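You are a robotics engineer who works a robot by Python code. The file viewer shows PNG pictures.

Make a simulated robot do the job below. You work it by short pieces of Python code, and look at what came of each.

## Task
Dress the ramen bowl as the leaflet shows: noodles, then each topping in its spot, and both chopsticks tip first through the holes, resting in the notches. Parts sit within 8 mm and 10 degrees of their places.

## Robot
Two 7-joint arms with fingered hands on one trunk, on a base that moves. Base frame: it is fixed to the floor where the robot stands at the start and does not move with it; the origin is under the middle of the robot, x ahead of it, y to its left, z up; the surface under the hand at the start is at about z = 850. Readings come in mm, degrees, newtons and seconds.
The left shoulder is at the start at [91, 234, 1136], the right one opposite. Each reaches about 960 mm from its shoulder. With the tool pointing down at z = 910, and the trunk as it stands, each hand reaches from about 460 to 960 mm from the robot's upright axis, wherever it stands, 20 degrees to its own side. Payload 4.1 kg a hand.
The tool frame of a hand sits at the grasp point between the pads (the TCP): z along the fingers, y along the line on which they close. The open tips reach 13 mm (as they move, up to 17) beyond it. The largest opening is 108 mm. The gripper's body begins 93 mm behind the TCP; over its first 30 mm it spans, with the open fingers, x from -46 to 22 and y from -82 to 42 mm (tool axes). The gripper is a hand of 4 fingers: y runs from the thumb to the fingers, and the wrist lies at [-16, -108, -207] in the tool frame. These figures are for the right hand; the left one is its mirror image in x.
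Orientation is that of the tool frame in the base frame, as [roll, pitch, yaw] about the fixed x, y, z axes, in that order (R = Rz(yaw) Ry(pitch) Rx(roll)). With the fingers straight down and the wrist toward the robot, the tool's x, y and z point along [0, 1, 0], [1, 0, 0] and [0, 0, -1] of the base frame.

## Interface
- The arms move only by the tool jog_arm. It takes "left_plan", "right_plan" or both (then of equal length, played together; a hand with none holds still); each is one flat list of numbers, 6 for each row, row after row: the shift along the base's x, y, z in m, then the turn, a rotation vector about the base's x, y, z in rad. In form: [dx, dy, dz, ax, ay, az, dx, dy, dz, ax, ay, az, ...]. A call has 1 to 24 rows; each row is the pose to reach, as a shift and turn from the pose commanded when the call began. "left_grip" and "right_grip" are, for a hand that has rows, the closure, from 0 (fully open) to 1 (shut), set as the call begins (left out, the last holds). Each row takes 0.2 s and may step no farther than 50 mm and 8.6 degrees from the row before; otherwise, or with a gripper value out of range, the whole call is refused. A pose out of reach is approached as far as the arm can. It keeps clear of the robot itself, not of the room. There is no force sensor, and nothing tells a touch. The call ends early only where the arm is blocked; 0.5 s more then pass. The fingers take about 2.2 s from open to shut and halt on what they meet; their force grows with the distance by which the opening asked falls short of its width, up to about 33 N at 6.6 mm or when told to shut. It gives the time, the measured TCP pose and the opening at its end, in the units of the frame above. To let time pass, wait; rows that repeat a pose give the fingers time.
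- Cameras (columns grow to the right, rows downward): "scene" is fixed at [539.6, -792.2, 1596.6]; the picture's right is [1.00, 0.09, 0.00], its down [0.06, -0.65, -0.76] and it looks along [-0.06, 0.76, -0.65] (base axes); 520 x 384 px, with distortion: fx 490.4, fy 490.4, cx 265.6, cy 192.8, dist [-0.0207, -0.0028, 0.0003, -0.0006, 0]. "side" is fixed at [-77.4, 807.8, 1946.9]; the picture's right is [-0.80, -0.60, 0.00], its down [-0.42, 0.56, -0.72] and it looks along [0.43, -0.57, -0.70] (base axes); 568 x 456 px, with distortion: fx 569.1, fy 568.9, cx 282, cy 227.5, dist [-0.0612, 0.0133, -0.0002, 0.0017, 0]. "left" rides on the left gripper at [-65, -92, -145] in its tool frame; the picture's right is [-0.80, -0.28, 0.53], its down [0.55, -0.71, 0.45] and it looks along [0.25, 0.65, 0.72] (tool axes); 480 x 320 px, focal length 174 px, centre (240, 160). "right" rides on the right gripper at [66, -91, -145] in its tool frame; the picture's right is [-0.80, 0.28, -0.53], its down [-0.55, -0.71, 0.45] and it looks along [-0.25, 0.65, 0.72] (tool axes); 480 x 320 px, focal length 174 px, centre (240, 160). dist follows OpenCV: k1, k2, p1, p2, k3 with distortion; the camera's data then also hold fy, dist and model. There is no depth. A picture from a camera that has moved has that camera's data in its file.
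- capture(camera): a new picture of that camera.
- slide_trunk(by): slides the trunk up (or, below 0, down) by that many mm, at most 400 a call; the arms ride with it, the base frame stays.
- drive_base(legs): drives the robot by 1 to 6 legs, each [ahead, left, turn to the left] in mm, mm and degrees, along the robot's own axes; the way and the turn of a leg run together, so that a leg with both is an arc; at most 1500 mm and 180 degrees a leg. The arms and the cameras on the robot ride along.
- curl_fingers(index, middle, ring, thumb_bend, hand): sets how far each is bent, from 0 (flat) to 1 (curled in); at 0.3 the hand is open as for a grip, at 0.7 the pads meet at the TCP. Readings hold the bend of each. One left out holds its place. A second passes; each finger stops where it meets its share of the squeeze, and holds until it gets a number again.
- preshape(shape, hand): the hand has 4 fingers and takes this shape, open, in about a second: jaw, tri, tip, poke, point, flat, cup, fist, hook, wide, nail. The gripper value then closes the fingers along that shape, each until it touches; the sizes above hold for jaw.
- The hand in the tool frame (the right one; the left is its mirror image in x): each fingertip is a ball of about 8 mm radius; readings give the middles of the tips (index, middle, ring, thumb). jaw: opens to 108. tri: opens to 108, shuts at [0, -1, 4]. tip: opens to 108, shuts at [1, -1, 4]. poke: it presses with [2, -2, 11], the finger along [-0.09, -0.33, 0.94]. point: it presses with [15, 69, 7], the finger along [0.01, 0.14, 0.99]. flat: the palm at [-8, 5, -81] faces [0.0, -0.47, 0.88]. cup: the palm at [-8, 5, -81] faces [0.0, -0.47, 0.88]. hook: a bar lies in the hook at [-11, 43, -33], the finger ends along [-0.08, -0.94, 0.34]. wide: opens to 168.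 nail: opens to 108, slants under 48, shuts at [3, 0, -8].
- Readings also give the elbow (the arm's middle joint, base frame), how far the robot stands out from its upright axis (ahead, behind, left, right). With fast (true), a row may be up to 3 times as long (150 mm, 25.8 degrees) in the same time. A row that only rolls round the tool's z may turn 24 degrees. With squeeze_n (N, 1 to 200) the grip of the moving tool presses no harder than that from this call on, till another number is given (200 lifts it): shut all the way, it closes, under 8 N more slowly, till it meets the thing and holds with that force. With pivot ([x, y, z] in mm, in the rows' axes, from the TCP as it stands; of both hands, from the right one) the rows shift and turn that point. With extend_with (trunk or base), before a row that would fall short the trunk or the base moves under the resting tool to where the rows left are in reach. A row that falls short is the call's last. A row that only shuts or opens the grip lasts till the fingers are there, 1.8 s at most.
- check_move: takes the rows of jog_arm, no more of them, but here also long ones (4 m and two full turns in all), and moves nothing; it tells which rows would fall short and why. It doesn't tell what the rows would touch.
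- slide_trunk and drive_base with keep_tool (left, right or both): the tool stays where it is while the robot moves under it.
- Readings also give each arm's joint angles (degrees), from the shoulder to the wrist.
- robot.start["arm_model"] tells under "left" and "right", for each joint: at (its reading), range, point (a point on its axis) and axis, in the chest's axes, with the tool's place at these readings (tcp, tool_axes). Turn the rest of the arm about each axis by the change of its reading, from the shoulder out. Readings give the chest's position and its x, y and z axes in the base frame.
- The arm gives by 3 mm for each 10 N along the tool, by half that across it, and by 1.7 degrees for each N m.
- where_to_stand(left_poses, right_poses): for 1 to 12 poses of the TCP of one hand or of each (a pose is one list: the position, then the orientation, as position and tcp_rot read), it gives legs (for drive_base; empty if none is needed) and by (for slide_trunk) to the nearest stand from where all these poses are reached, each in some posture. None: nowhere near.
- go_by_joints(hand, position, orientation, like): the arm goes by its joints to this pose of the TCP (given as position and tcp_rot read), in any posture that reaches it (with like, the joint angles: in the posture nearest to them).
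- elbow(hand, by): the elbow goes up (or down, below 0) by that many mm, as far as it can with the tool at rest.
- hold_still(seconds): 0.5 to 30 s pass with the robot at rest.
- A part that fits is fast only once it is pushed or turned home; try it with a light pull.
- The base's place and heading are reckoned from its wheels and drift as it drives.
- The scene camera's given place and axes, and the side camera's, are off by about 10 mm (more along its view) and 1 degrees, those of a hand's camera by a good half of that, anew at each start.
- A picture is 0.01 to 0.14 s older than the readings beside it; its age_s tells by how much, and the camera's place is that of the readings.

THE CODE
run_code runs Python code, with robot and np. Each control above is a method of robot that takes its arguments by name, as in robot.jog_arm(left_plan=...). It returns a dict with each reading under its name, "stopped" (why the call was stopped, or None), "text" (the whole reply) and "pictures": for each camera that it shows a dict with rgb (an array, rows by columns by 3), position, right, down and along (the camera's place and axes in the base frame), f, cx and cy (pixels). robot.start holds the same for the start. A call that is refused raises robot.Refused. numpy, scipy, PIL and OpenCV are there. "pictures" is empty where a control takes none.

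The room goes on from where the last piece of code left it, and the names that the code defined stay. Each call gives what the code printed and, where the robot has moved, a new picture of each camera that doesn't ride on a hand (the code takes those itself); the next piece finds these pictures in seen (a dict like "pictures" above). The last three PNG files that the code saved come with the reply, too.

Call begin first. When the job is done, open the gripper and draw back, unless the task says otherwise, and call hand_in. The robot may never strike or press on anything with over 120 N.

Request:
begin()

```text
The code runs in /workdir/runs/start0.
clock: 0.0
left_position: [620.7, 143.5, 1171.7]
left_tcp_rot: [-179.9, -0.1, 90.0]
left_width: 107.4
left_shape: jaw
left_bend: [0.3, 0.3, 0.3, 0.3]
left_fingertips: [[-8.6, 61.5, 4.2], [10.5, 62.0, 3.9], [28.2, 61.8, -0.3], [7.3, -60.8, 3.0]]
left_joint angles: [80.6, 47.4, -33.5, 116.4, 67.2, -115.6, 69.7]
left_elbow: [428.9, 411.8, 1159.0]
right_position: [577.4, -341.0, 1166.8]
right_tcp_rot: [-179.8, 0.0, 89.9]
right_width: 107.7
right_shape: jaw
right_bend: [0.3, 0.3, 0.3, 0.3]
right_fingertips: [[8.4, 61.4, 4.3], [-10.7, 61.5, 3.9], [-27.6, 61.0, -0.1], [-8.0, -61.3, 1.8]]
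right_joint angles: [60.3, 66.0, -10.2, 121.6, 74.5, -113.3, 51.8]
right_elbow: [325.8, -535.1, 1119.1]
trunk travel left (down, up): [-625.0, 315.0]
robot x, y, heading: [-2.8, -0.0, 0.1]
stands out: [702.0, 289.0, 491.0, 623.0]
chest position: [5.3, -1.4, 1118.6]
chest axes: [[1.0, 0.0, -0.0042], [0.0, 1.0, 0.0008], [0.0042, -0.0008, 1.0]]
at 0 s; pictures: scene, side
```

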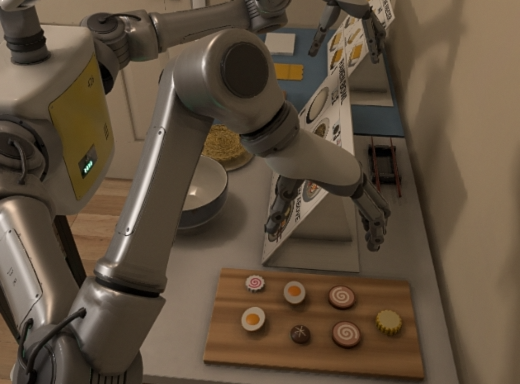

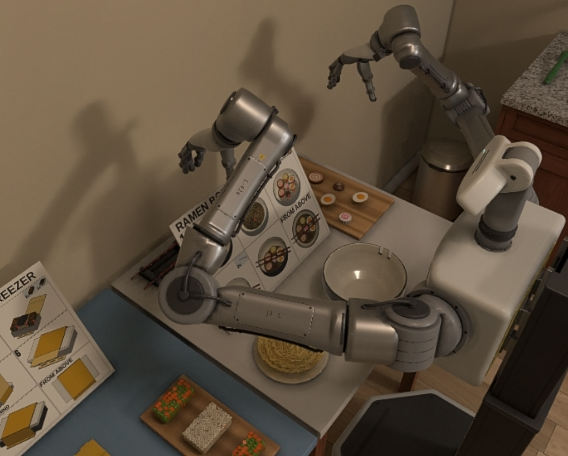

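```python
from PIL import Image
import cv2, json
print(robot.start.keys())
def save(p,name,scale=2):
    im=Image.fromarray(p['rgb'].astype(np.uint8))
    im=im.resize((int(im.width*scale),int(im.height*scale)),Image.LANCZOS); im.save(name)
L=robot.capture(camera='left'); R=robot.capture(camera='right')
print(L['text'])
print({k:v for k,v in L['pictures']['left'].items() if k!='rgb'})
save(L['pictures']['left'],'l.png',2.5); save(R['pictures']['right'],'r.png',2.5)
save(robot.start['pictures']['side'],'s.png',2.5)
print(robot.start['arm_model'])
```

```text
dict_keys(['stopped', 'text', 'clock', 'left_position', 'left_tcp_rot', 'left_width', 'left_shape', 'left_bend', 'left_fingertips', 'left_joint angles', 'left_elbow', 'right_position', 'right_tcp_rot', 'right_width', 'right_shape', 'right_bend', 'right_fingertips', 'right_joint angles', 'right_elbow', 'trunk travel left (down, up)', 'robot x, y, heading', 'stands out', 'chest position', 'chest axes', 'pictures', 'arm_model'])
taken
{'position': array([ 529.2,   78.5, 1317.6]), 'right': array([-0.2835, -0.7972, -0.533 ]), 'down': array([-0.7065,  0.5494, -0.4459]), 'along': array([ 0.6483,  0.2502, -0.719 ]), 'f': 174.2, 'cx': 240.0, 'cy': 160.0, 'age_s': 0.121}
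{'left': {'at': [80.58, 47.37, -33.51, 116.36, 67.19, -115.55, 69.67], 'range': [[-66.0, 170.0], [-23.0, 147.0], [-147.0, 147.0], [2.0, 144.0], [-164.0, 164.0], [-115.0, 115.0], [-172.0, 172.0]], 'point': [[65.3, 166.5, 0.5], [86.7, 234.7, 17.9], [184.6, 294.7, 19.8], [426.0, 413.0, 43.2], [454.4, 328.9, 108.5], [500.0, 161.7, 265.4], [533.4, 161.7, 221.7]], 'axis': [[0.0012, -0.9556, -0.2948], [0.1598, -0.2908, 0.9434], [-0.8527, -0.5221, -0.0166], [0.3265, -0.508, -0.7971], [0.0132, 0.8457, -0.5335], [-0.7446, -0.3478, -0.5697], [-0.6078, 0.0004, 0.7941]], 'slides': [False, False, False, False, False, False, False], 'tcp': [609.8, 145.4, 59.3], 'tool_axes': [[0.0, 1.0, -0.0006], [1.0, 0.0, 0.0075], [0.0075, -0.0006, -1.0]]}, 'right': {'at': [60.32, 66.04, -10.22, 121.63, 74.53, -113.33, 51.76], 'range': [[-66.0, 170.0], [-23.0, 147.0], [-147.0, 147.0], [2.0, 144.0], [-164.0, 164.0], [-115.0, 115.0], [-172.0, 172.0]], 'point': [[65.3, -164.8, 0.7], [84.1, -235.2, 11.3], [149.8, -328.8, 1.5], [322.1, -536.6, 1.3], [369.7, -476.5, 80.6], [457.7, -354.9, 259.7], [491.1, -354.9, 216.0]], 'axis': [[-0.0013, -0.9551, 0.2962], [-0.4916, -0.2574, -0.8319], [0.5721, -0.8157, -0.0857], [-0.559, -0.4642, 0.6871], [0.2111, 0.7217, 0.6593], [0.6237, -0.6188, 0.4776], [0.6075, -0.0009, -0.7944]], 'slides': [False, False, False, False, False, False, False], 'tcp': [567.4, -338.9, 53.5], 'tool_axes': [[0.0003, 1.0, -0.0009], [1.0, -0.0003, 0.0071], [0.0071, -0.0009, -1.0]]}}
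at 0 s; pictures: l.png, r.png, s.png
```

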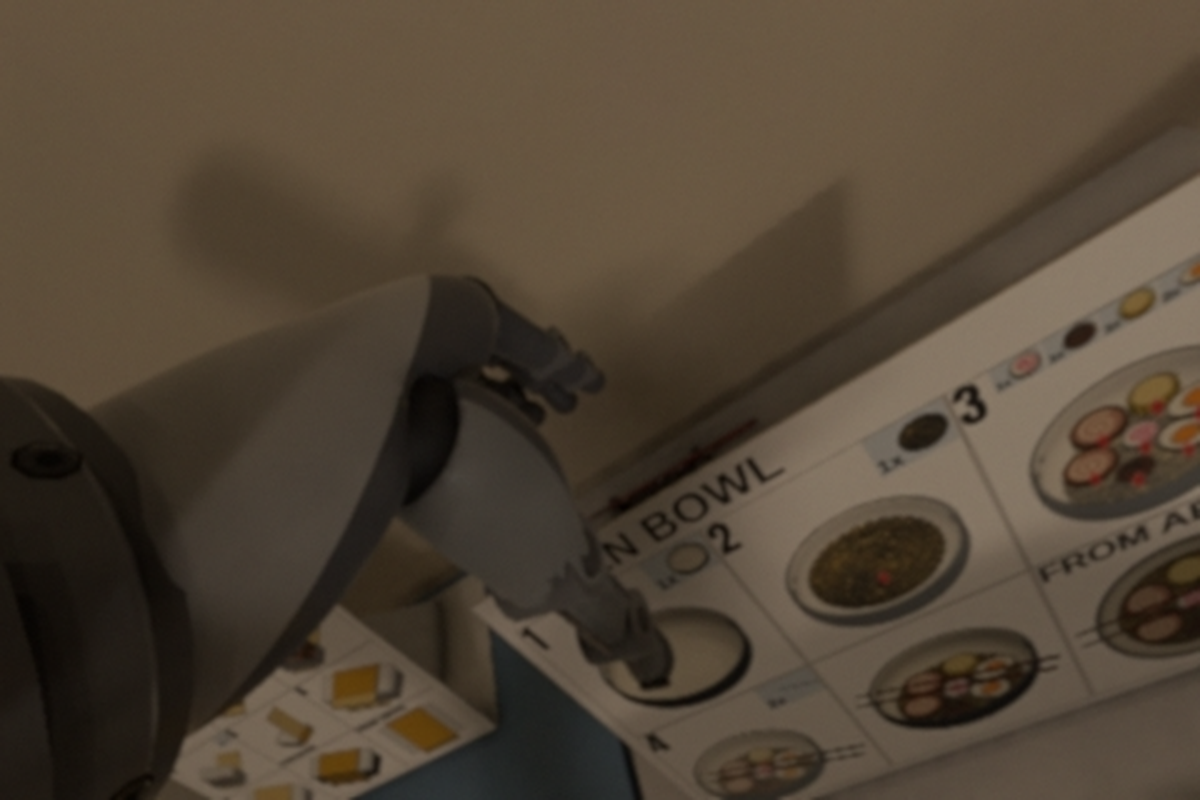

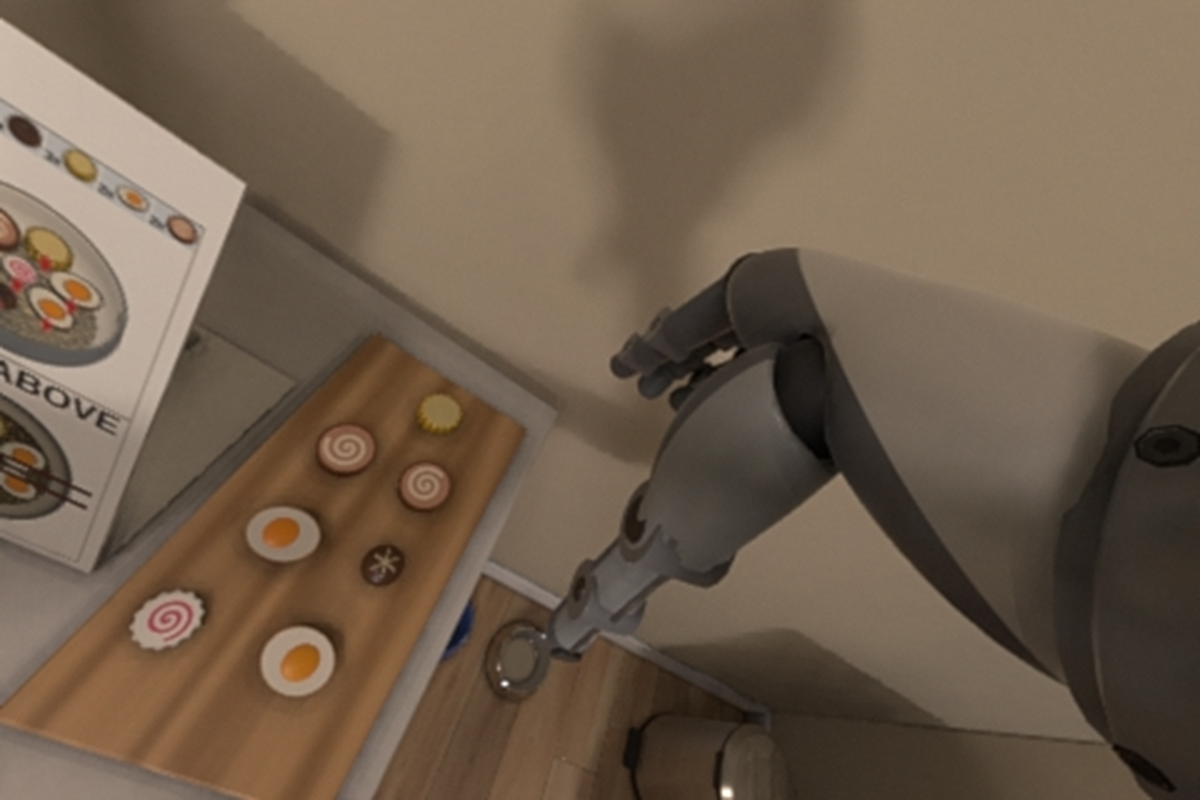

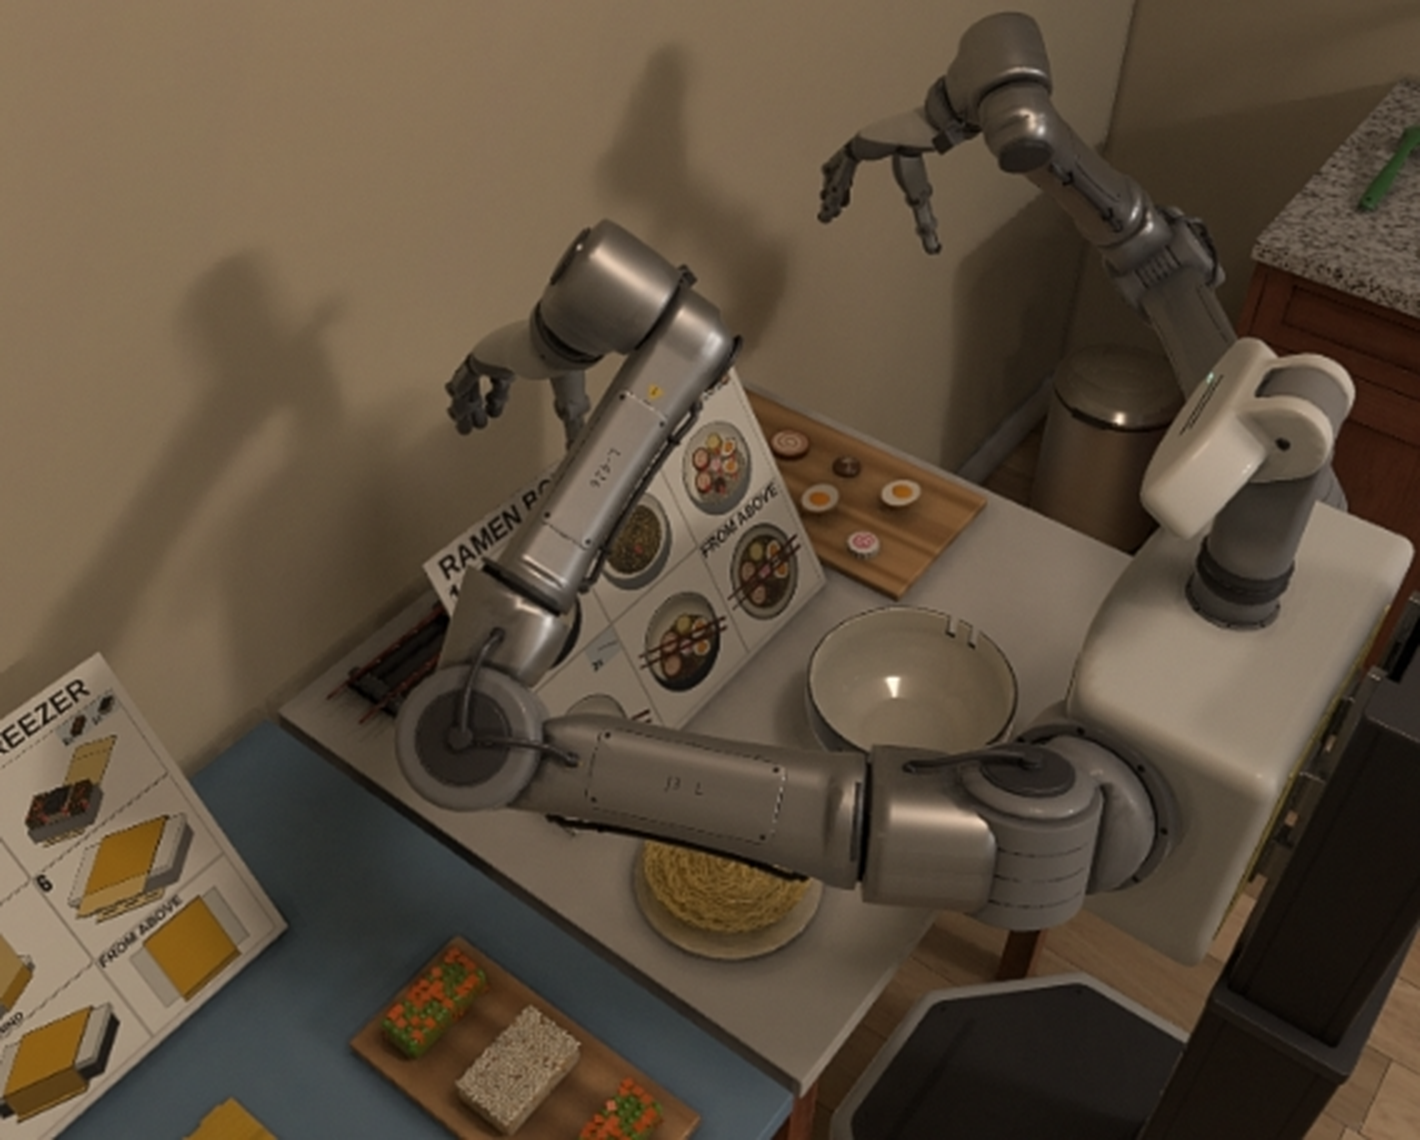

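```python
from scipy.spatial.transform import Rotation as Rot
np.set_printoptions(precision=1,suppress=True)
S0=robot.start['pictures']
for k in S0: print({kk:v for kk,v in S0[k].items() if kk!='rgb'})
def ray(p,u,v):
    fx=p['f']; fy=p.get('fy',fx)
    if p.get('dist') is not None:
        K=np.array([[fx,0,p['cx']],[0,fy,p['cy']],[0,0,1.]])
        x,y=cv2.undistortPoints(np.array([[[u,v]]],float),K,np.array(p['dist'],float))[0,0]
    else: x=(u-p['cx'])/fx; y=(v-p['cy'])/fy
    d=np.array(p['along'])+x*np.array(p['right'])+y*np.array(p['down'])
    return np.array(p['position'],float),d/np.linalg.norm(d)
def onz(p,u,v,z):
    o,d=ray(p,u,v); return o+d*(z-o[2])/d[2]
def proj(p,P):
    P=np.atleast_2d(np.array(P,float))-np.array(p['position'])
    c=np.stack([P@np.array(p['right']),P@np.array(p['down']),P@np.array(p['along'])],1)
    fx=p['f']; fy=p.get('fy',fx)
    if p.get('dist') is not None:
        K=np.array([[fx,0,p['cx']],[0,fy,p['cy']],[0,0,1.]])
        return cv2.projectPoints(c,np.zeros(3),np.zeros(3),K,np.array(p['dist'],float))[0][:,0]
    return np.stack([p['cx']+fx*c[:,0]/c[:,2],p['cy']+fy*c[:,1]/c[:,2]],1)
def tri(obs):
    A=np.zeros((3,3));b=np.zeros(3)
    rs=[ray(*o) for o in obs]
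    for o,d in rs:
        M=np.eye(3)-np.outer(d,d);A+=M;b+=M@o
    X=np.linalg.solve(A,b)
    return X,[np.linalg.norm(np.cross(X-o,d)) for o,d in rs]
sc=S0['scene'];sd=S0['side'];L0=L['pictures']['left'];R0=R['pictures']['right']
print('naruto',tri([(sc,255.5,283),(sd,863/2.5,542/2.5),(R0,168/2.5,618/2.5)]))
print('egg1',tri([(sc,294,292),(sd,820/2.5,498/2.5),(R0,282/2.5,533/2.5)]))
print('egg2',tri([(sc,253,319),(sd,901/2.5,492/2.5),(R0,298/2.5,660/2.5)]))
print('leaflet top right',tri([(sd,735/2.5,368/2.5),(R0,246/2.5,184/2.5)]))
print('leaflet bot right',tri([(sc,263,258),(sd,826/2.5,583/2.5),(R0,90/2.5,570/2.5)]))
print('leaflet top left',tri([(sd,423/2.5,562/2.5),(L0,474/2.5,603/2.5)]))
print('bowl',onz(sd,912/2.5,685/2.5,930), 'noodles',onz(sd,728/2.5,880/2.5,870))
print('chop',onz(sc,385,163,870),onz(sd,390/2.5,665/2.5,870))
for u,v in [(275,715),(803,1092),(1130,555)]: print('tab',onz(sd,u/2.5,v/2.5,850))
for u,v in [(456,380),(150,378),(404,137)]: print('tab',onz(sc,u,v,850))
save(sc,'sc.png',2.5)
```

```text
{'position': array([ 539.6, -792.2, 1596.6]), 'right': array([1. , 0.1, 0. ]), 'down': array([ 0.1, -0.6, -0.8]), 'along': array([-0.1,  0.8, -0.7]), 'f': 490.4, 'cx': 265.6, 'cy': 192.8, 'fy': 490.4, 'dist': array([-0., -0.,  0., -0.,  0.]), 'model': 'radial', 'age_s': 0.104}
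{'position': array([ 486.8, -275. , 1310.5]), 'right': array([ 0.3, -0.8,  0.5]), 'down': array([-0.7, -0.5, -0.4]), 'along': array([ 0.6, -0.2, -0.7]), 'f': 174.2, 'cx': 240.0, 'cy': 160.0, 'age_s': 0.106}
{'position': array([ 529.2,   78.5, 1317.6]), 'right': array([-0.3, -0.8, -0.5]), 'down': array([-0.7,  0.5, -0.4]), 'along': array([ 0.6,  0.3, -0.7]), 'f': 174.2, 'cx': 240.0, 'cy': 160.0, 'age_s': 0.121}
{'position': array([ -77.4,  807.8, 1946.9]), 'right': array([-0.8, -0.6,  0. ]), 'down': array([-0.4,  0.6, -0.7]), 'along': array([ 0.4, -0.6, -0.7]), 'f': 569.1, 'cx': 282.0, 'cy': 227.5, 'fy': 568.9, 'dist': array([-0.1,  0. , -0. ,  0. ,  0. ]), 'model': 'radial', 'age_s': 0.121}
naruto (array([ 478.5, -205.1,  874.2]), [np.float64(10.052118368215757), np.float64(6.6194256923220465), np.float64(15.870825736894558)])
egg1 (array([ 551. , -227.7,  885.5]), [np.float64(10.475878875400422), np.float64(6.221704779270814), np.float64(16.011457477615725)])
egg2 (array([ 483.7, -291.7,  882.9]), [np.float64(10.114823544029903), np.float64(7.043474548682367), np.float64(16.126493682677303)])
leaflet top right (array([ 620.8, -140.7, 1110.3]), [np.float64(24.30672604745408), np.float64(24.30672604745422)])
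leaflet bot right (array([ 485. , -140. ,  863.9]), [np.float64(6.429412519783667), np.float64(8.100480377822437), np.float64(14.424692948254474)])
leaflet top left (array([ 630.6,  266.1, 1120.3]), [np.float64(0.9358125569517327), np.float64(0.9358125569519061)])
bowl [302.  -18.5 930. ] noodles [335.1 228.7 870. ]
chop [749.5 186.4 870. ] [761.9 230.5 870. ]
tab [821.1 337.9 850. ]
tab [174.6 344.  850. ]
tab [ 236.4 -397.1  850. ]
tab [ 813.7 -365.3  850. ]
tab [ 317.6 -403.4  850. ]
tab [818.1 335.2 850. ]
at 0 s; pictures: sc.png
```

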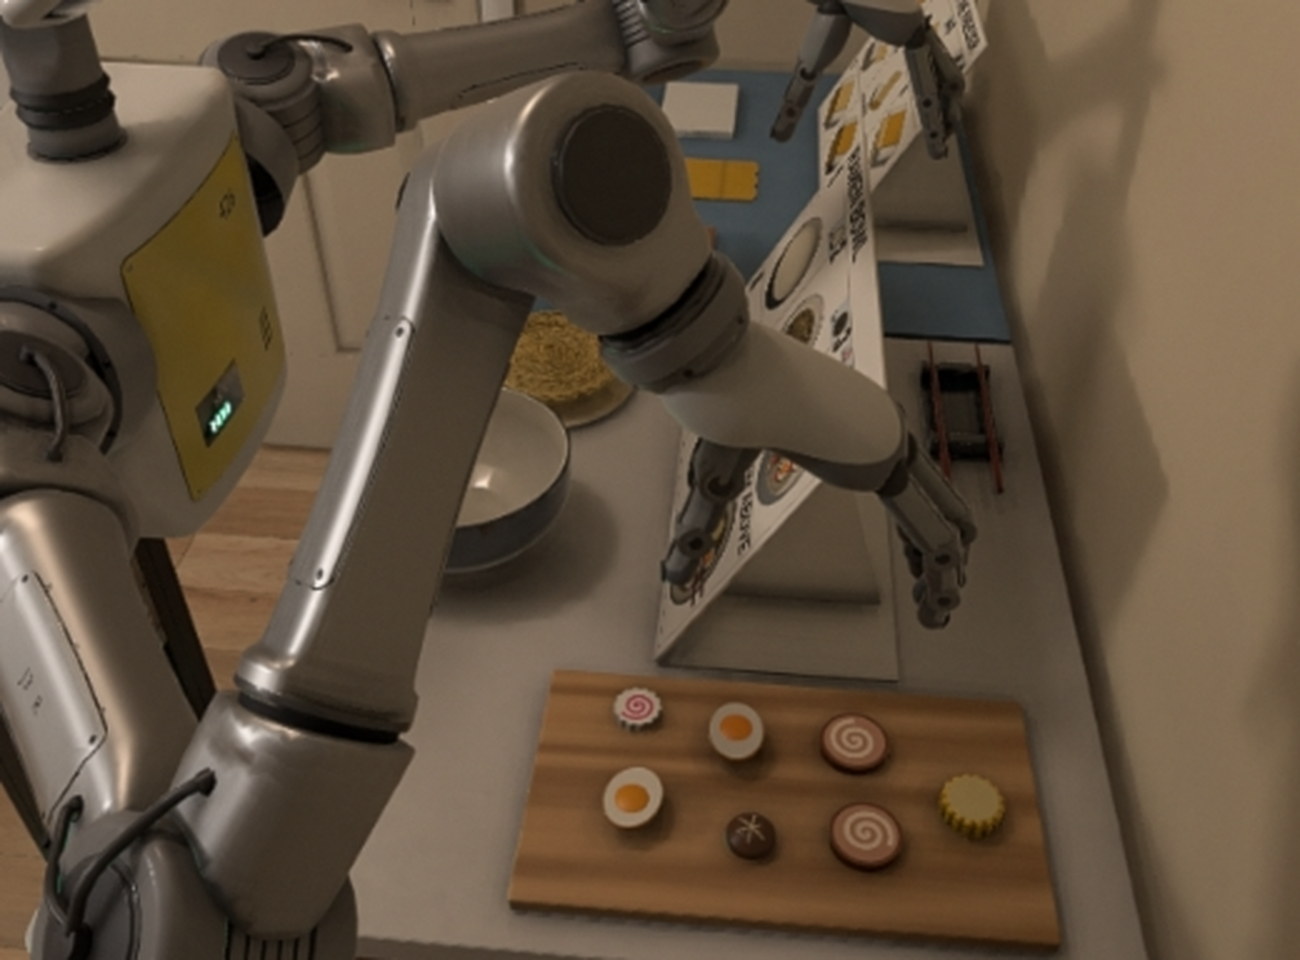

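```python
def show(r):
    for k in ['stopped','clock','left_position','left_tcp_rot','left_width','left_joint angles','left_elbow','right_position','right_tcp_rot','right_width','right_joint angles','right_elbow','robot x, y, heading','chest position']:
        if k in r: print(k,r[k],end='; ')
    print()
r=robot.slide_trunk(by=100); print(r['text'])
r=robot.drive_base(legs=[[-230,0,0]]); print(r['text'])
L=robot.capture(camera='left'); R=robot.capture(camera='right')
print(L.keys())
save(L['pictures']['left'],'l.png',2.5); save(R['pictures']['right'],'r.png',2.5)
```

```text
clock: 1.7
left_position: [619.8, 144.0, 1271.6]
left_tcp_rot: [-179.8, -0.1, 90.0]
left_width: 107.4
left_shape: jaw
left_bend: [0.3, 0.3, 0.3, 0.3]
left_fingertips: [[-8.6, 61.5, 4.2], [10.5, 62.0, 3.9], [28.2, 61.8, -0.3], [7.3, -60.8, 3.0]]
left_joint angles: [80.7, 47.4, -33.6, 116.2, 67.3, -115.6, 69.7]
left_elbow: [432.9, 409.3, 1260.0]
right_position: [577.8, -341.6, 1264.4]
right_tcp_rot: [-179.7, -0.1, 89.9]
right_width: 107.7
right_shape: jaw
right_bend: [0.3, 0.3, 0.3, 0.3]
right_fingertips: [[8.4, 61.4, 4.3], [-10.7, 61.5, 3.9], [-27.6, 61.0, -0.1], [-8.0, -61.3, 1.8]]
right_joint angles: [60.3, 66.0, -10.2, 121.6, 74.6, -113.4, 51.7]
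right_elbow: [326.9, -537.1, 1214.3]
trunk travel left (down, up): [-725.0, 215.0]
robot x, y, heading: [-2.8, -0.0, 0.1]
stands out: [702.0, 289.0, 491.0, 623.0]
chest position: [4.7, -1.2, 1217.1]
chest axes: [[1.0, 0.0, -0.0046], [0.0, 1.0, 0.0008], [0.0046, -0.0008, 1.0]]
clock: 4.1
left_position: [386.2, 142.5, 1272.3]
left_tcp_rot: [-179.9, -0.1, 90.1]
left_width: 107.4
left_shape: jaw
left_bend: [0.3, 0.3, 0.3, 0.3]
left_fingertips: [[-8.6, 61.5, 4.2], [10.5, 62.0, 3.9], [28.2, 61.8, -0.3], [7.3, -60.8, 3.0]]
left_joint angles: [80.8, 47.4, -33.6, 116.2, 67.3, -115.6, 69.6]
left_elbow: [196.9, 410.4, 1258.4]
right_position: [343.8, -340.5, 1264.8]
right_tcp_rot: [-179.7, -0.1, 89.9]
right_width: 107.7
right_shape: jaw
right_bend: [0.3, 0.3, 0.3, 0.3]
right_fingertips: [[8.4, 61.4, 4.3], [-10.7, 61.5, 3.9], [-27.6, 61.0, -0.1], [-8.0, -61.3, 1.8]]
right_joint angles: [60.5, 66.0, -10.3, 121.4, 74.6, -113.4, 51.7]
right_elbow: [93.7, -540.1, 1216.8]
trunk travel left (down, up): [-724.0, 216.0]
robot x, y, heading: [-235.1, -3.5, 0.1]
stands out: [703.0, 289.0, 491.0, 622.0]
chest position: [-227.5, -1.7, 1217.0]
chest axes: [[1.0, 0.001, -0.0046], [-0.001, 1.0, 0.0008], [0.0046, -0.0008, 1.0]]
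dict_keys(['stopped', 'text', 'taken', 'pictures'])
at 4 s; pictures: scene, side, l.png, r.png
```

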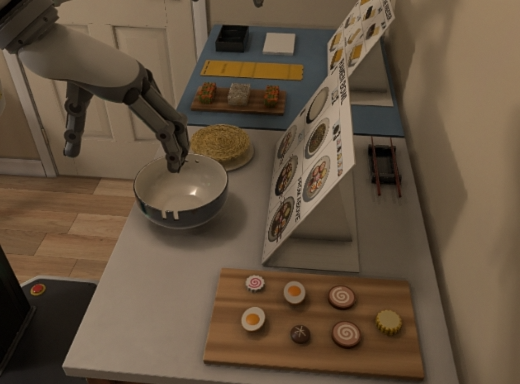

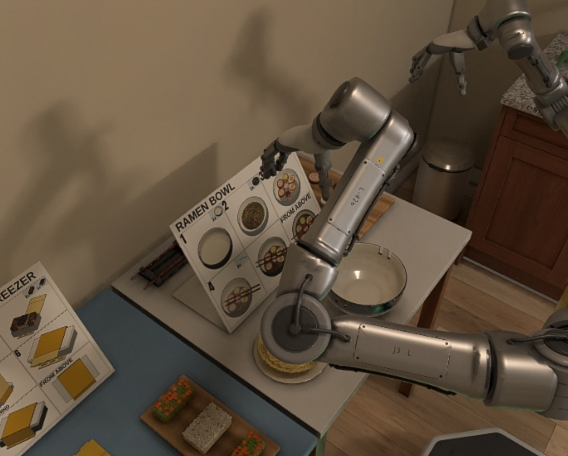

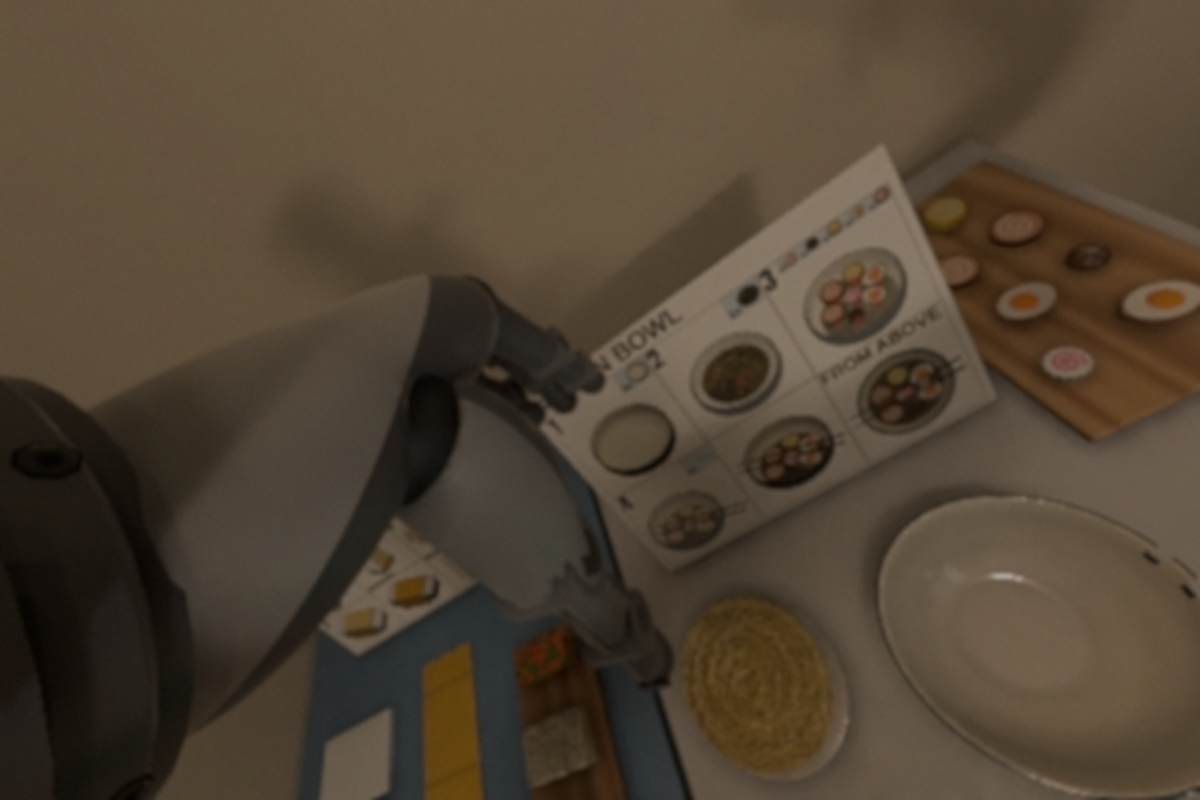

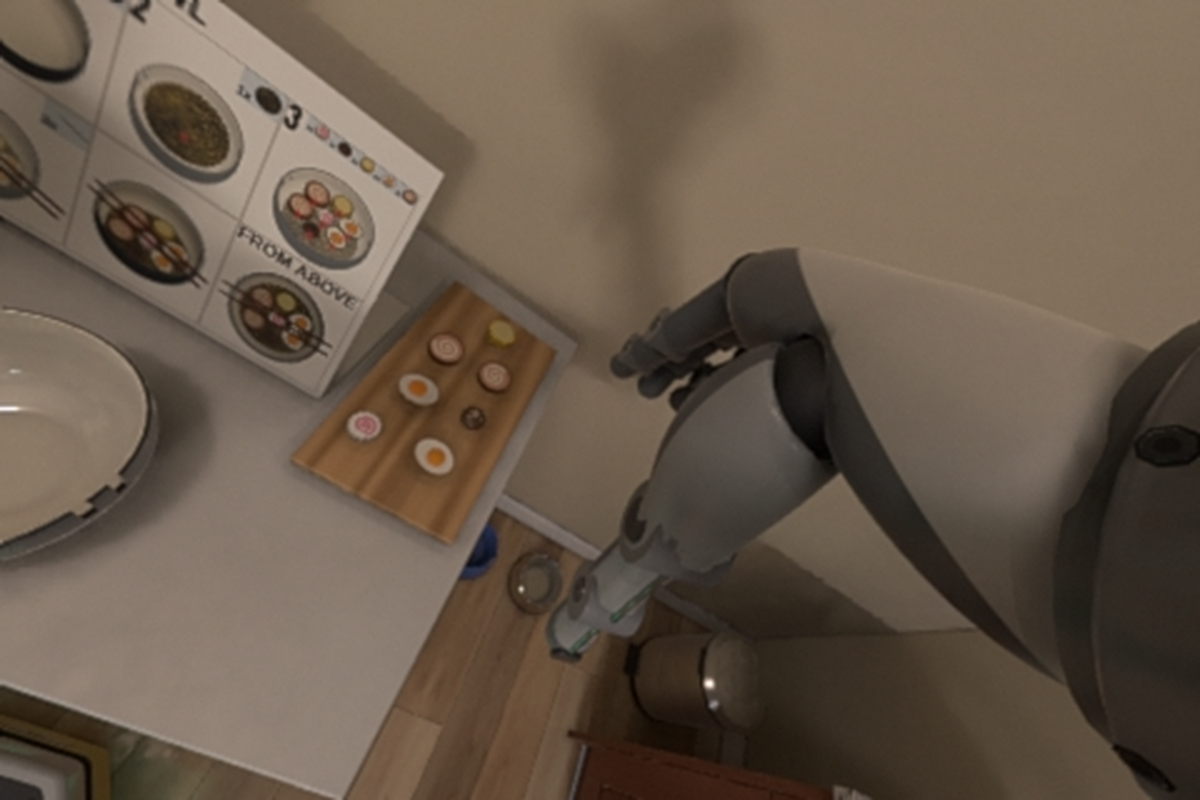

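```python
ST={}
def upd(r):
    for k,v in r.items():
        if k not in('pictures','text'): ST[k]=v
    return r
upd(r)
def pose(h): return np.array(ST[h+'_position'],float), Rot.from_euler('xyz',ST[h+'_tcp_rot'],degrees=True)
DOWN=Rot.from_matrix(np.array([[0,1,0],[1,0,0],[0,0,-1.]]).T)
def rz(a): return Rot.from_euler('z',a,degrees=True)
def ry(a): return Rot.from_euler('y',a,degrees=True)
def rx(a): return Rot.from_euler('x',a,degrees=True)
def mkrows(h,way,step=40,astep=7):
    p0,R0=pose(h); rows=[]; pp,Rp=p0,R0
    for w in way:
        p,Rr=w[0],w[1]
        p=pp if p is None else np.array(p,float); Rr=Rp if Rr is None else Rr
        st=w[2] if len(w)>2 else step
        rv=(Rr*Rp.inv()).as_rotvec()
        n=int(max(1,np.ceil(np.linalg.norm(p-pp)/st),np.ceil(np.degrees(np.linalg.norm(rv))/astep)))
        for i in range(1,n+1):
            rows.append((pp+(p-pp)*i/n,Rot.from_rotvec(rv*i/n)*Rp))
        pp,Rp=p,Rr
    return rows
def flat(rows,p0,R0):
    return [float(x) for p,Rr in rows for x in list((p-p0)/1000)+list((Rr*R0.inv()).as_rotvec())]
def brief(h):
    print(h,'t',ST['clock'],ST[h+'_position'],ST[h+'_tcp_rot'],'w',ST[h+'_width'],'J',ST[h+'_joint angles'],'elb',ST[h+'_elbow'],'chest',ST['chest position'],'STOP:' if ST.get('stopped') else '',ST.get('stopped') or '')
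def path(h,way,step=40,astep=7,grip=None,quiet=False,**kw):
    rows=mkrows(h,way,step,astep); p0,R0=pose(h)
    while rows:
        ch,rows=rows[:24],rows[24:]
        a={h+'_plan':flat(ch,p0,R0)}
        if grip is not None: a[h+'_grip']=grip
        r=upd(robot.jog_arm(**a,**kw)); p0,R0=ch[-1]
        if r['stopped']: break
    if not quiet or r['stopped']: brief(h)
    return r
def move(h,p=None,Rr=None,**kw): return path(h,[(p,Rr)],**kw)
def rel(h,d,**kw): return move(h,pose(h)[0]+np.array(d,float),None,**kw)
def check(h,way):
    p0,R0=pose(h); rows=[(np.array(w[0],float),w[1]) for w in way]
    return robot.check_move(**{h+'_plan':flat(rows,p0,R0)})['text']
PICS=[]
def cap(h,name=None,scale=2.5):
    p=robot.capture(camera=h)['pictures'][h]
    if h in('left','right'): p['tcp']=pose(h)
    p['cam']=h; p['base']=list(ST['robot x, y, heading']); p['id']=len(PICS)
    PICS.append(p)
    if name: save(p,name,scale)
    print('pic',p['id'],h)
    return p
print(check('right',[([330,-150,1100],DOWN)]))
move('right',[330,-150,1100],DOWN)
p=cap('right','r.png')
```

```text
every row is in reach
right fingertips at the last pose, as now bent (base frame): [[389.0, -140.0, 1098.0], [390.0, -159.0, 1098.0], [391.0, -177.0, 1102.0], [267.0, -156.0, 1100.0]]
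right t 6.7 [329.1, -148.6, 1102.3] [179.8, 0.1, 90.1] w 107.7 J [67.7, 56.6, -48.4, 137.5, 58.4, -102.9, 84.5] elb [153.4, -481.1, 1190.1] chest [-229.7, -0.4, 1206.6]  
pic 0 right
at 7 s; pictures: scene, side, r.png
```

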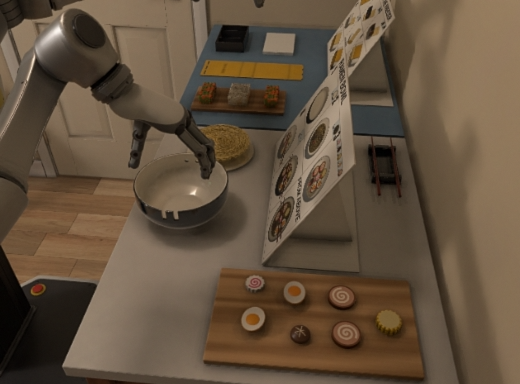

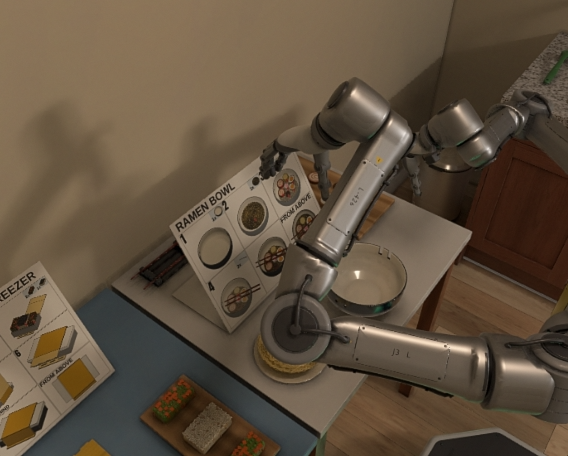

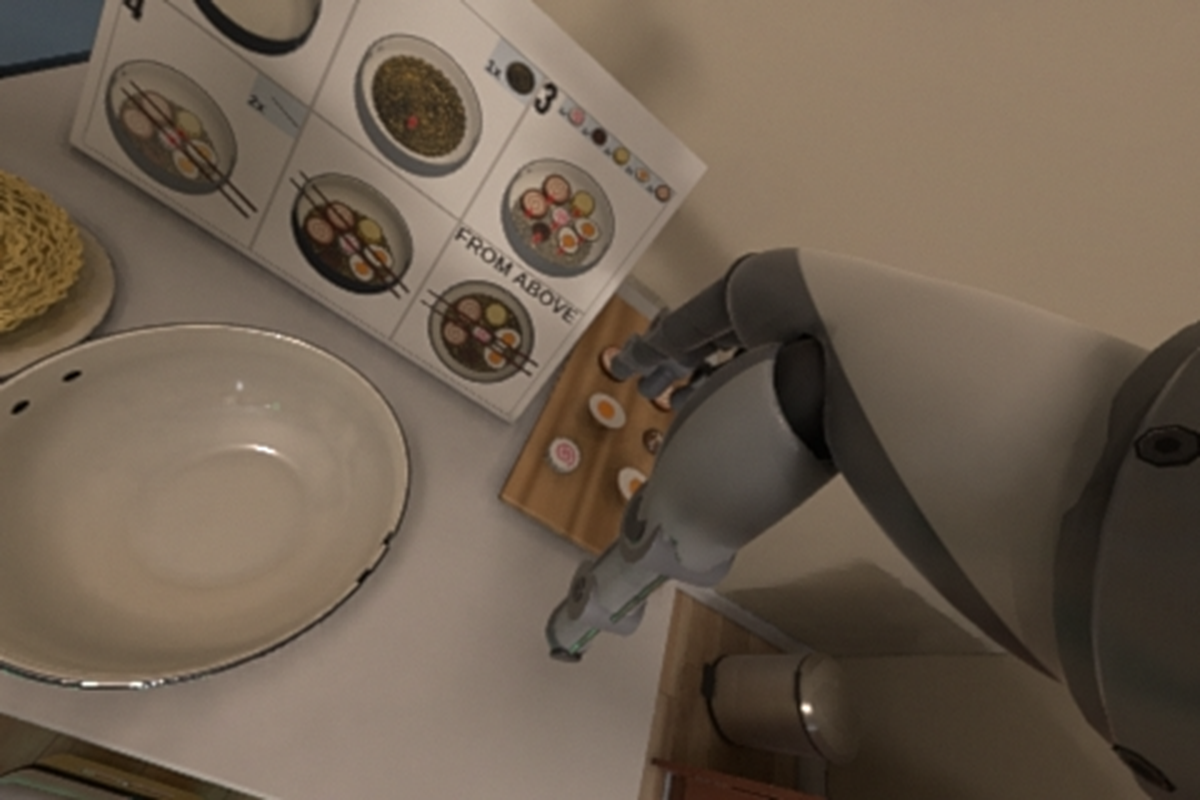

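```python
CAM={}
def camtool(p):
    t,Rr=p['tcp']; M=Rr.as_matrix()
    return M.T@(p['position']-t), M.T@np.stack([p['right'],p['down'],p['along']],1)
np.set_printoptions(precision=3)
print(camtool(p))
CAM['right']=camtool(p)
def virt(h,t,Rr):
    c,M=CAM[h]; A=Rr.as_matrix()@M
    return dict(position=np.array(t)+Rr.apply(c),right=A[:,0],down=A[:,1],along=A[:,2],f=174.2,cx=240,cy=160)
Rv=ry(-12)*DOWN
for t in ([480,-220,990],[520,-215,960],[540,-210,950]):
    v=virt('right',t,Rv); print(v['position'],proj(v,[[515,-70,910],[490,0,865],[490,-140,865],[550,0,970],[550,-140,970]]).round())
print(check('right',[([480,-220,990],Rv)]))
path('right',[([400,-230,1060],Rv),([480,-220,990],Rv)])
p=cap('right','r.png')
```

```text
(array([  64.908,  -90.982, -144.632]), array([[-0.799, -0.546, -0.251],
       [ 0.28 , -0.708,  0.648],
       [-0.532,  0.448,  0.719]]))
[ 360.935 -155.092 1112.555] [[110. 144.]
 [ 29. 145.]
 [142. 203.]
 [ 79.  55.]
 [191. 131.]]
[ 400.935 -150.092 1082.555] [[ 89. 148.]
 [-19. 151.]
 [131. 223.]
 [ 44.  32.]
 [192. 132.]]
[ 420.935 -145.092 1072.555] [[ 76. 157.]
 [-49. 161.]
 [125. 239.]
 [ 22.  23.]
 [193. 138.]]
every row is in reach
right fingertips at the last pose, as now bent (base frame): [[540.0, -212.0, 999.0], [541.0, -231.0, 999.0], [540.0, -249.0, 1003.0], [420.0, -228.0, 975.0]]
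right t 8.3 [478.4, -221.1, 988.4] [168.2, 0.2, 90.1] w 107.7 J [53.0, 56.1, -54.6, 114.5, 30.0, -73.7, 69.2] elb [112.8, -498.1, 1111.7] chest [-227.6, 0.5, 1204.8]  
pic 1 right
at 8 s; pictures: scene, side, r.png
```

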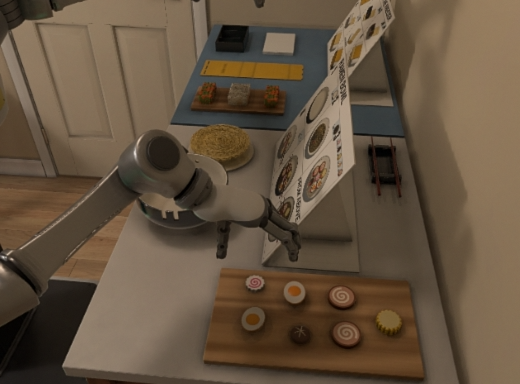

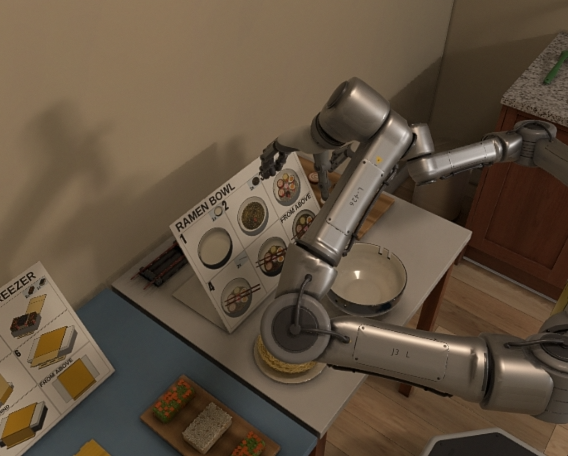

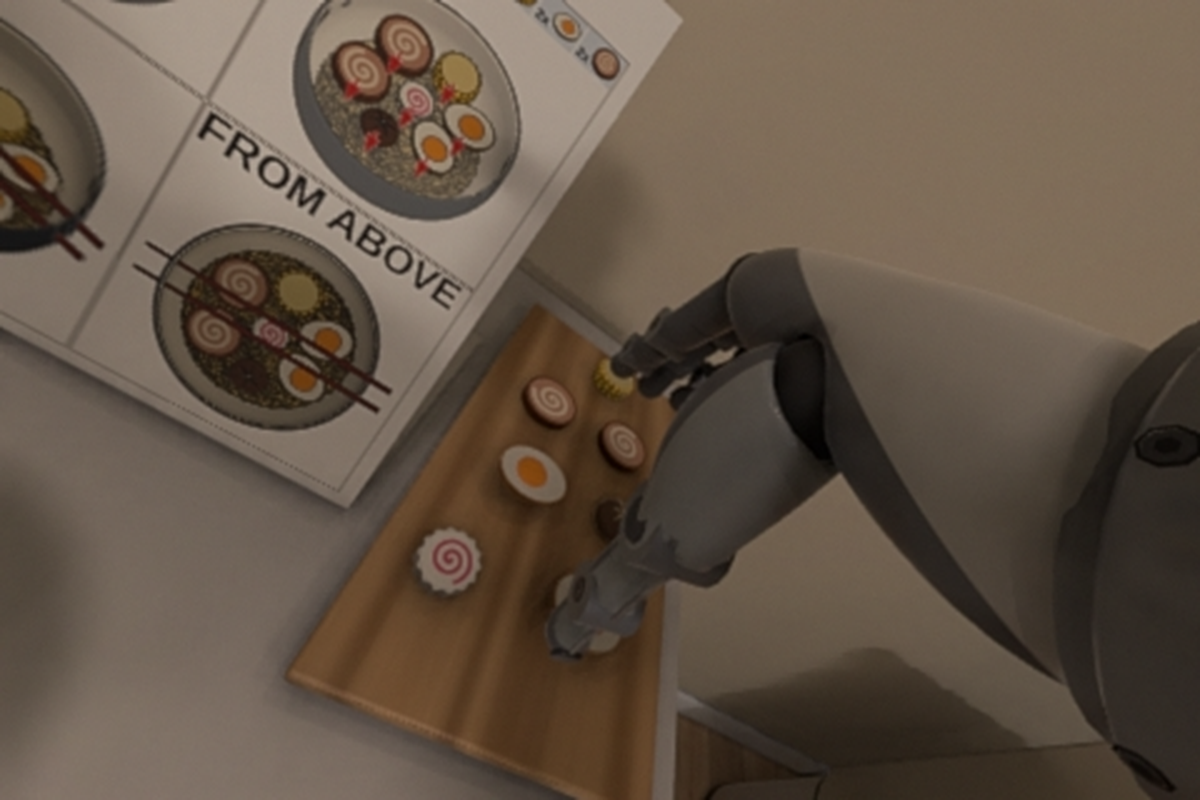

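```python
print('corner BR',tri([(PICS[0],513/2.5,422/2.5),(PICS[1],345/2.5,507/2.5),(R['pictures']['right'],319/2.5,398/2.5)]))
print('corner TR',tri([(PICS[0],707/2.5,168/2.5),(PICS[1],683/2.5,19/2.5),(R['pictures']['right'],444/2.5,175/2.5)]))
print('naruto',tri([(PICS[0],564/2.5,455/2.5),(PICS[1],449/2.5,560/2.5),(R['pictures']['right'],364/2.5,425/2.5)]))
move('right',[520,-215,960],Rv); p=cap('right','r.png')
Rv=ry(-20)*DOWN
move('right',[555,-215,950],Rv); p=cap('right','r2.png')
```

```text
corner BR (array([ 491.037, -137.015,  863.539]), [np.float64(0.6683070470150548), np.float64(3.55533806336313), np.float64(3.4738975237455176)])
corner TR (array([ 638.648, -139.524, 1121.777]), [np.float64(1.7383438704795569), np.float64(0.6994193137484673), np.float64(1.1764394135045824)])
naruto (array([ 482.949, -197.765,  877.802]), [np.float64(1.950151667252494), np.float64(2.2470239679449233), np.float64(4.137523060863099)])
right t 9.1 [520.1, -215.6, 960.3] [168.2, 0.1, 90.1] w 107.7 J [53.7, 51.0, -56.1, 104.4, 28.2, -68.8, 66.7] elb [132.1, -474.1, 1094.7] chest [-227.6, 0.7, 1204.8]  
pic 2 right
right t 10.0 [555.9, -213.3, 951.3] [159.9, 0.0, 90.0] w 107.8 J [51.2, 47.7, -56.7, 98.1, 16.2, -60.8, 69.8] elb [130.8, -458.8, 1072.7] chest [-228.9, -0.5, 1207.5]  
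pic 3 right
at 10 s; pictures: scene, side, r.png, r2.png
```

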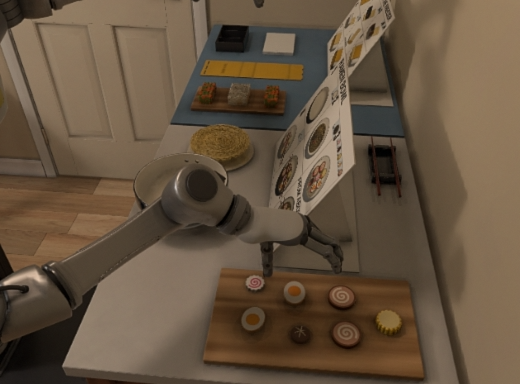

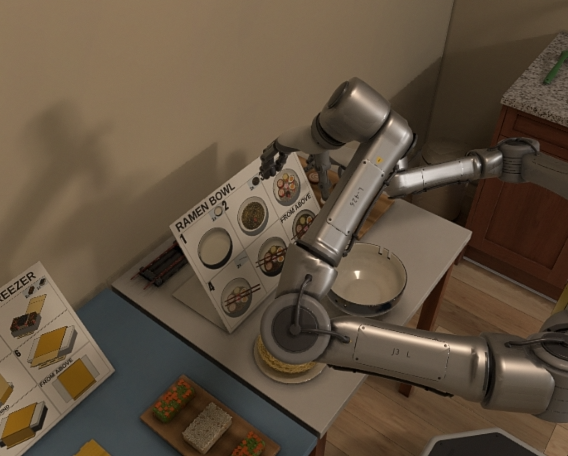

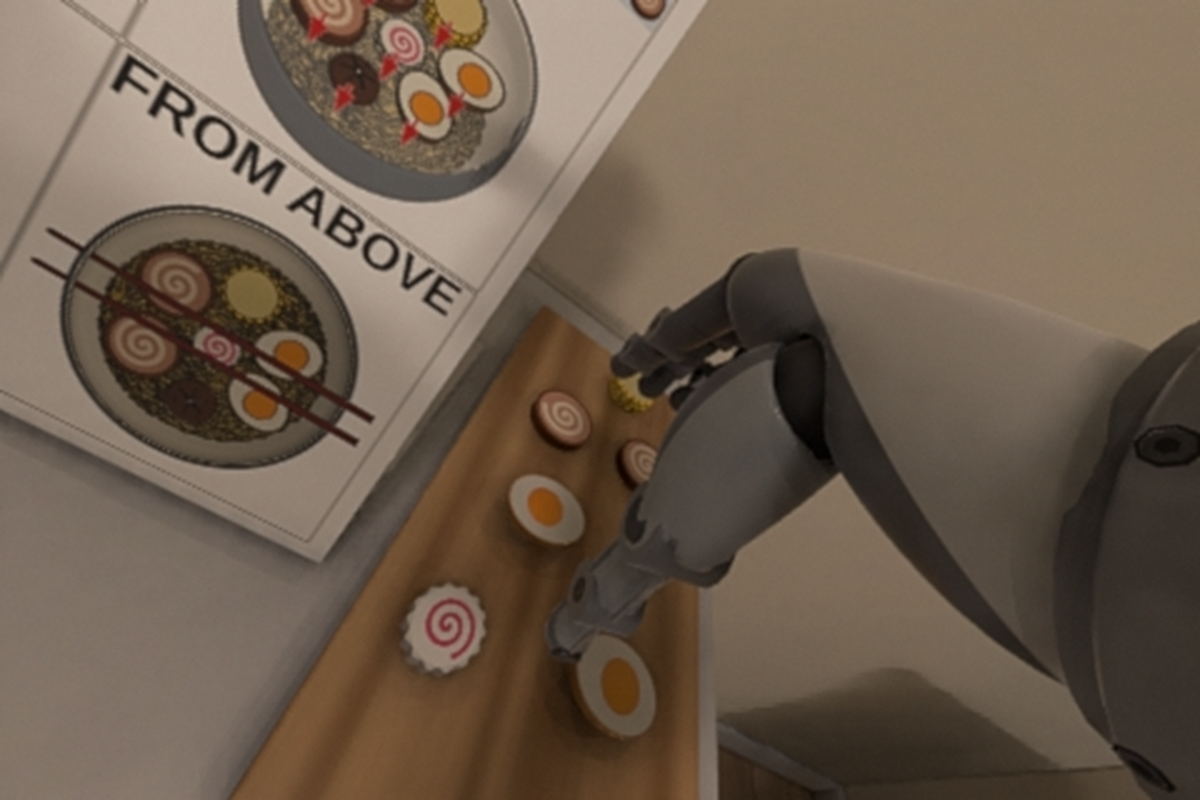

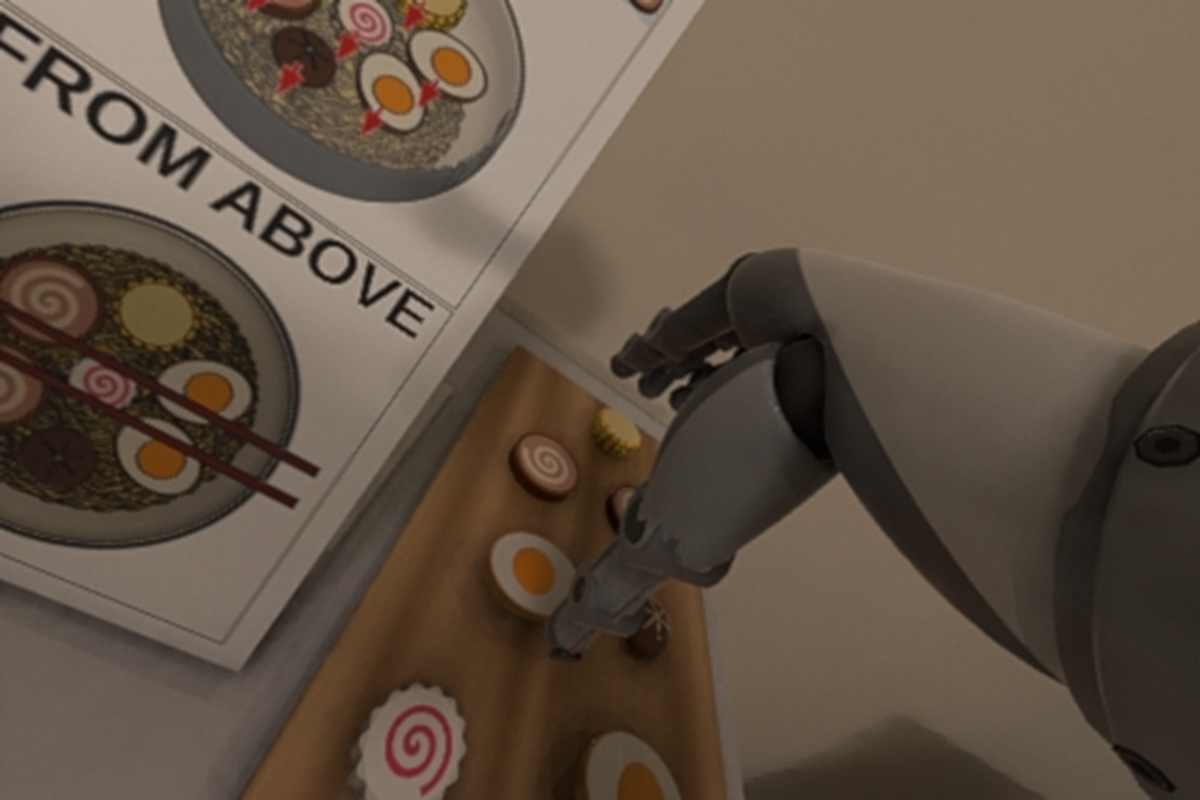

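```python
Rv=rz(10)*ry(-20)*DOWN
move('right',[555,-200,950],Rv); p=cap('right','r.png')
move('right',[585,-205,1050],Rv); p=cap('right','r2.png')
Rv=ry(-12)*DOWN
path('right',[([420,-205,1060],Rv),([410,-60,1040],Rv)]); p=cap('right','r3.png')
```

```text
right t 10.8 [554.8, -201.1, 949.7] [159.7, -0.4, 99.9] w 107.8 J [51.4, 49.9, -57.5, 97.9, 21.2, -50.9, 62.6] elb [126.5, -473.8, 1084.1] chest [-228.7, -0.7, 1207.5]  
pic 4 right
right t 12.1 [584.7, -204.5, 1048.8] [160.0, -0.2, 100.0] w 107.8 J [62.9, 52.6, -57.1, 96.3, 35.0, -54.9, 56.7] elb [155.5, -470.2, 1147.7] chest [-228.5, -1.5, 1203.9]  
pic 5 right
right t 14.4 [410.4, -58.5, 1042.3] [168.0, 0.3, 89.9] w 107.8 J [66.9, 41.2, -63.2, 123.3, 30.1, -96.9, 85.1] elb [193.4, -395.5, 1132.4] chest [-228.1, -0.2, 1205.1]  
pic 6 right
at 14 s; pictures: scene, side, r.png, r2.png, r3.png
```

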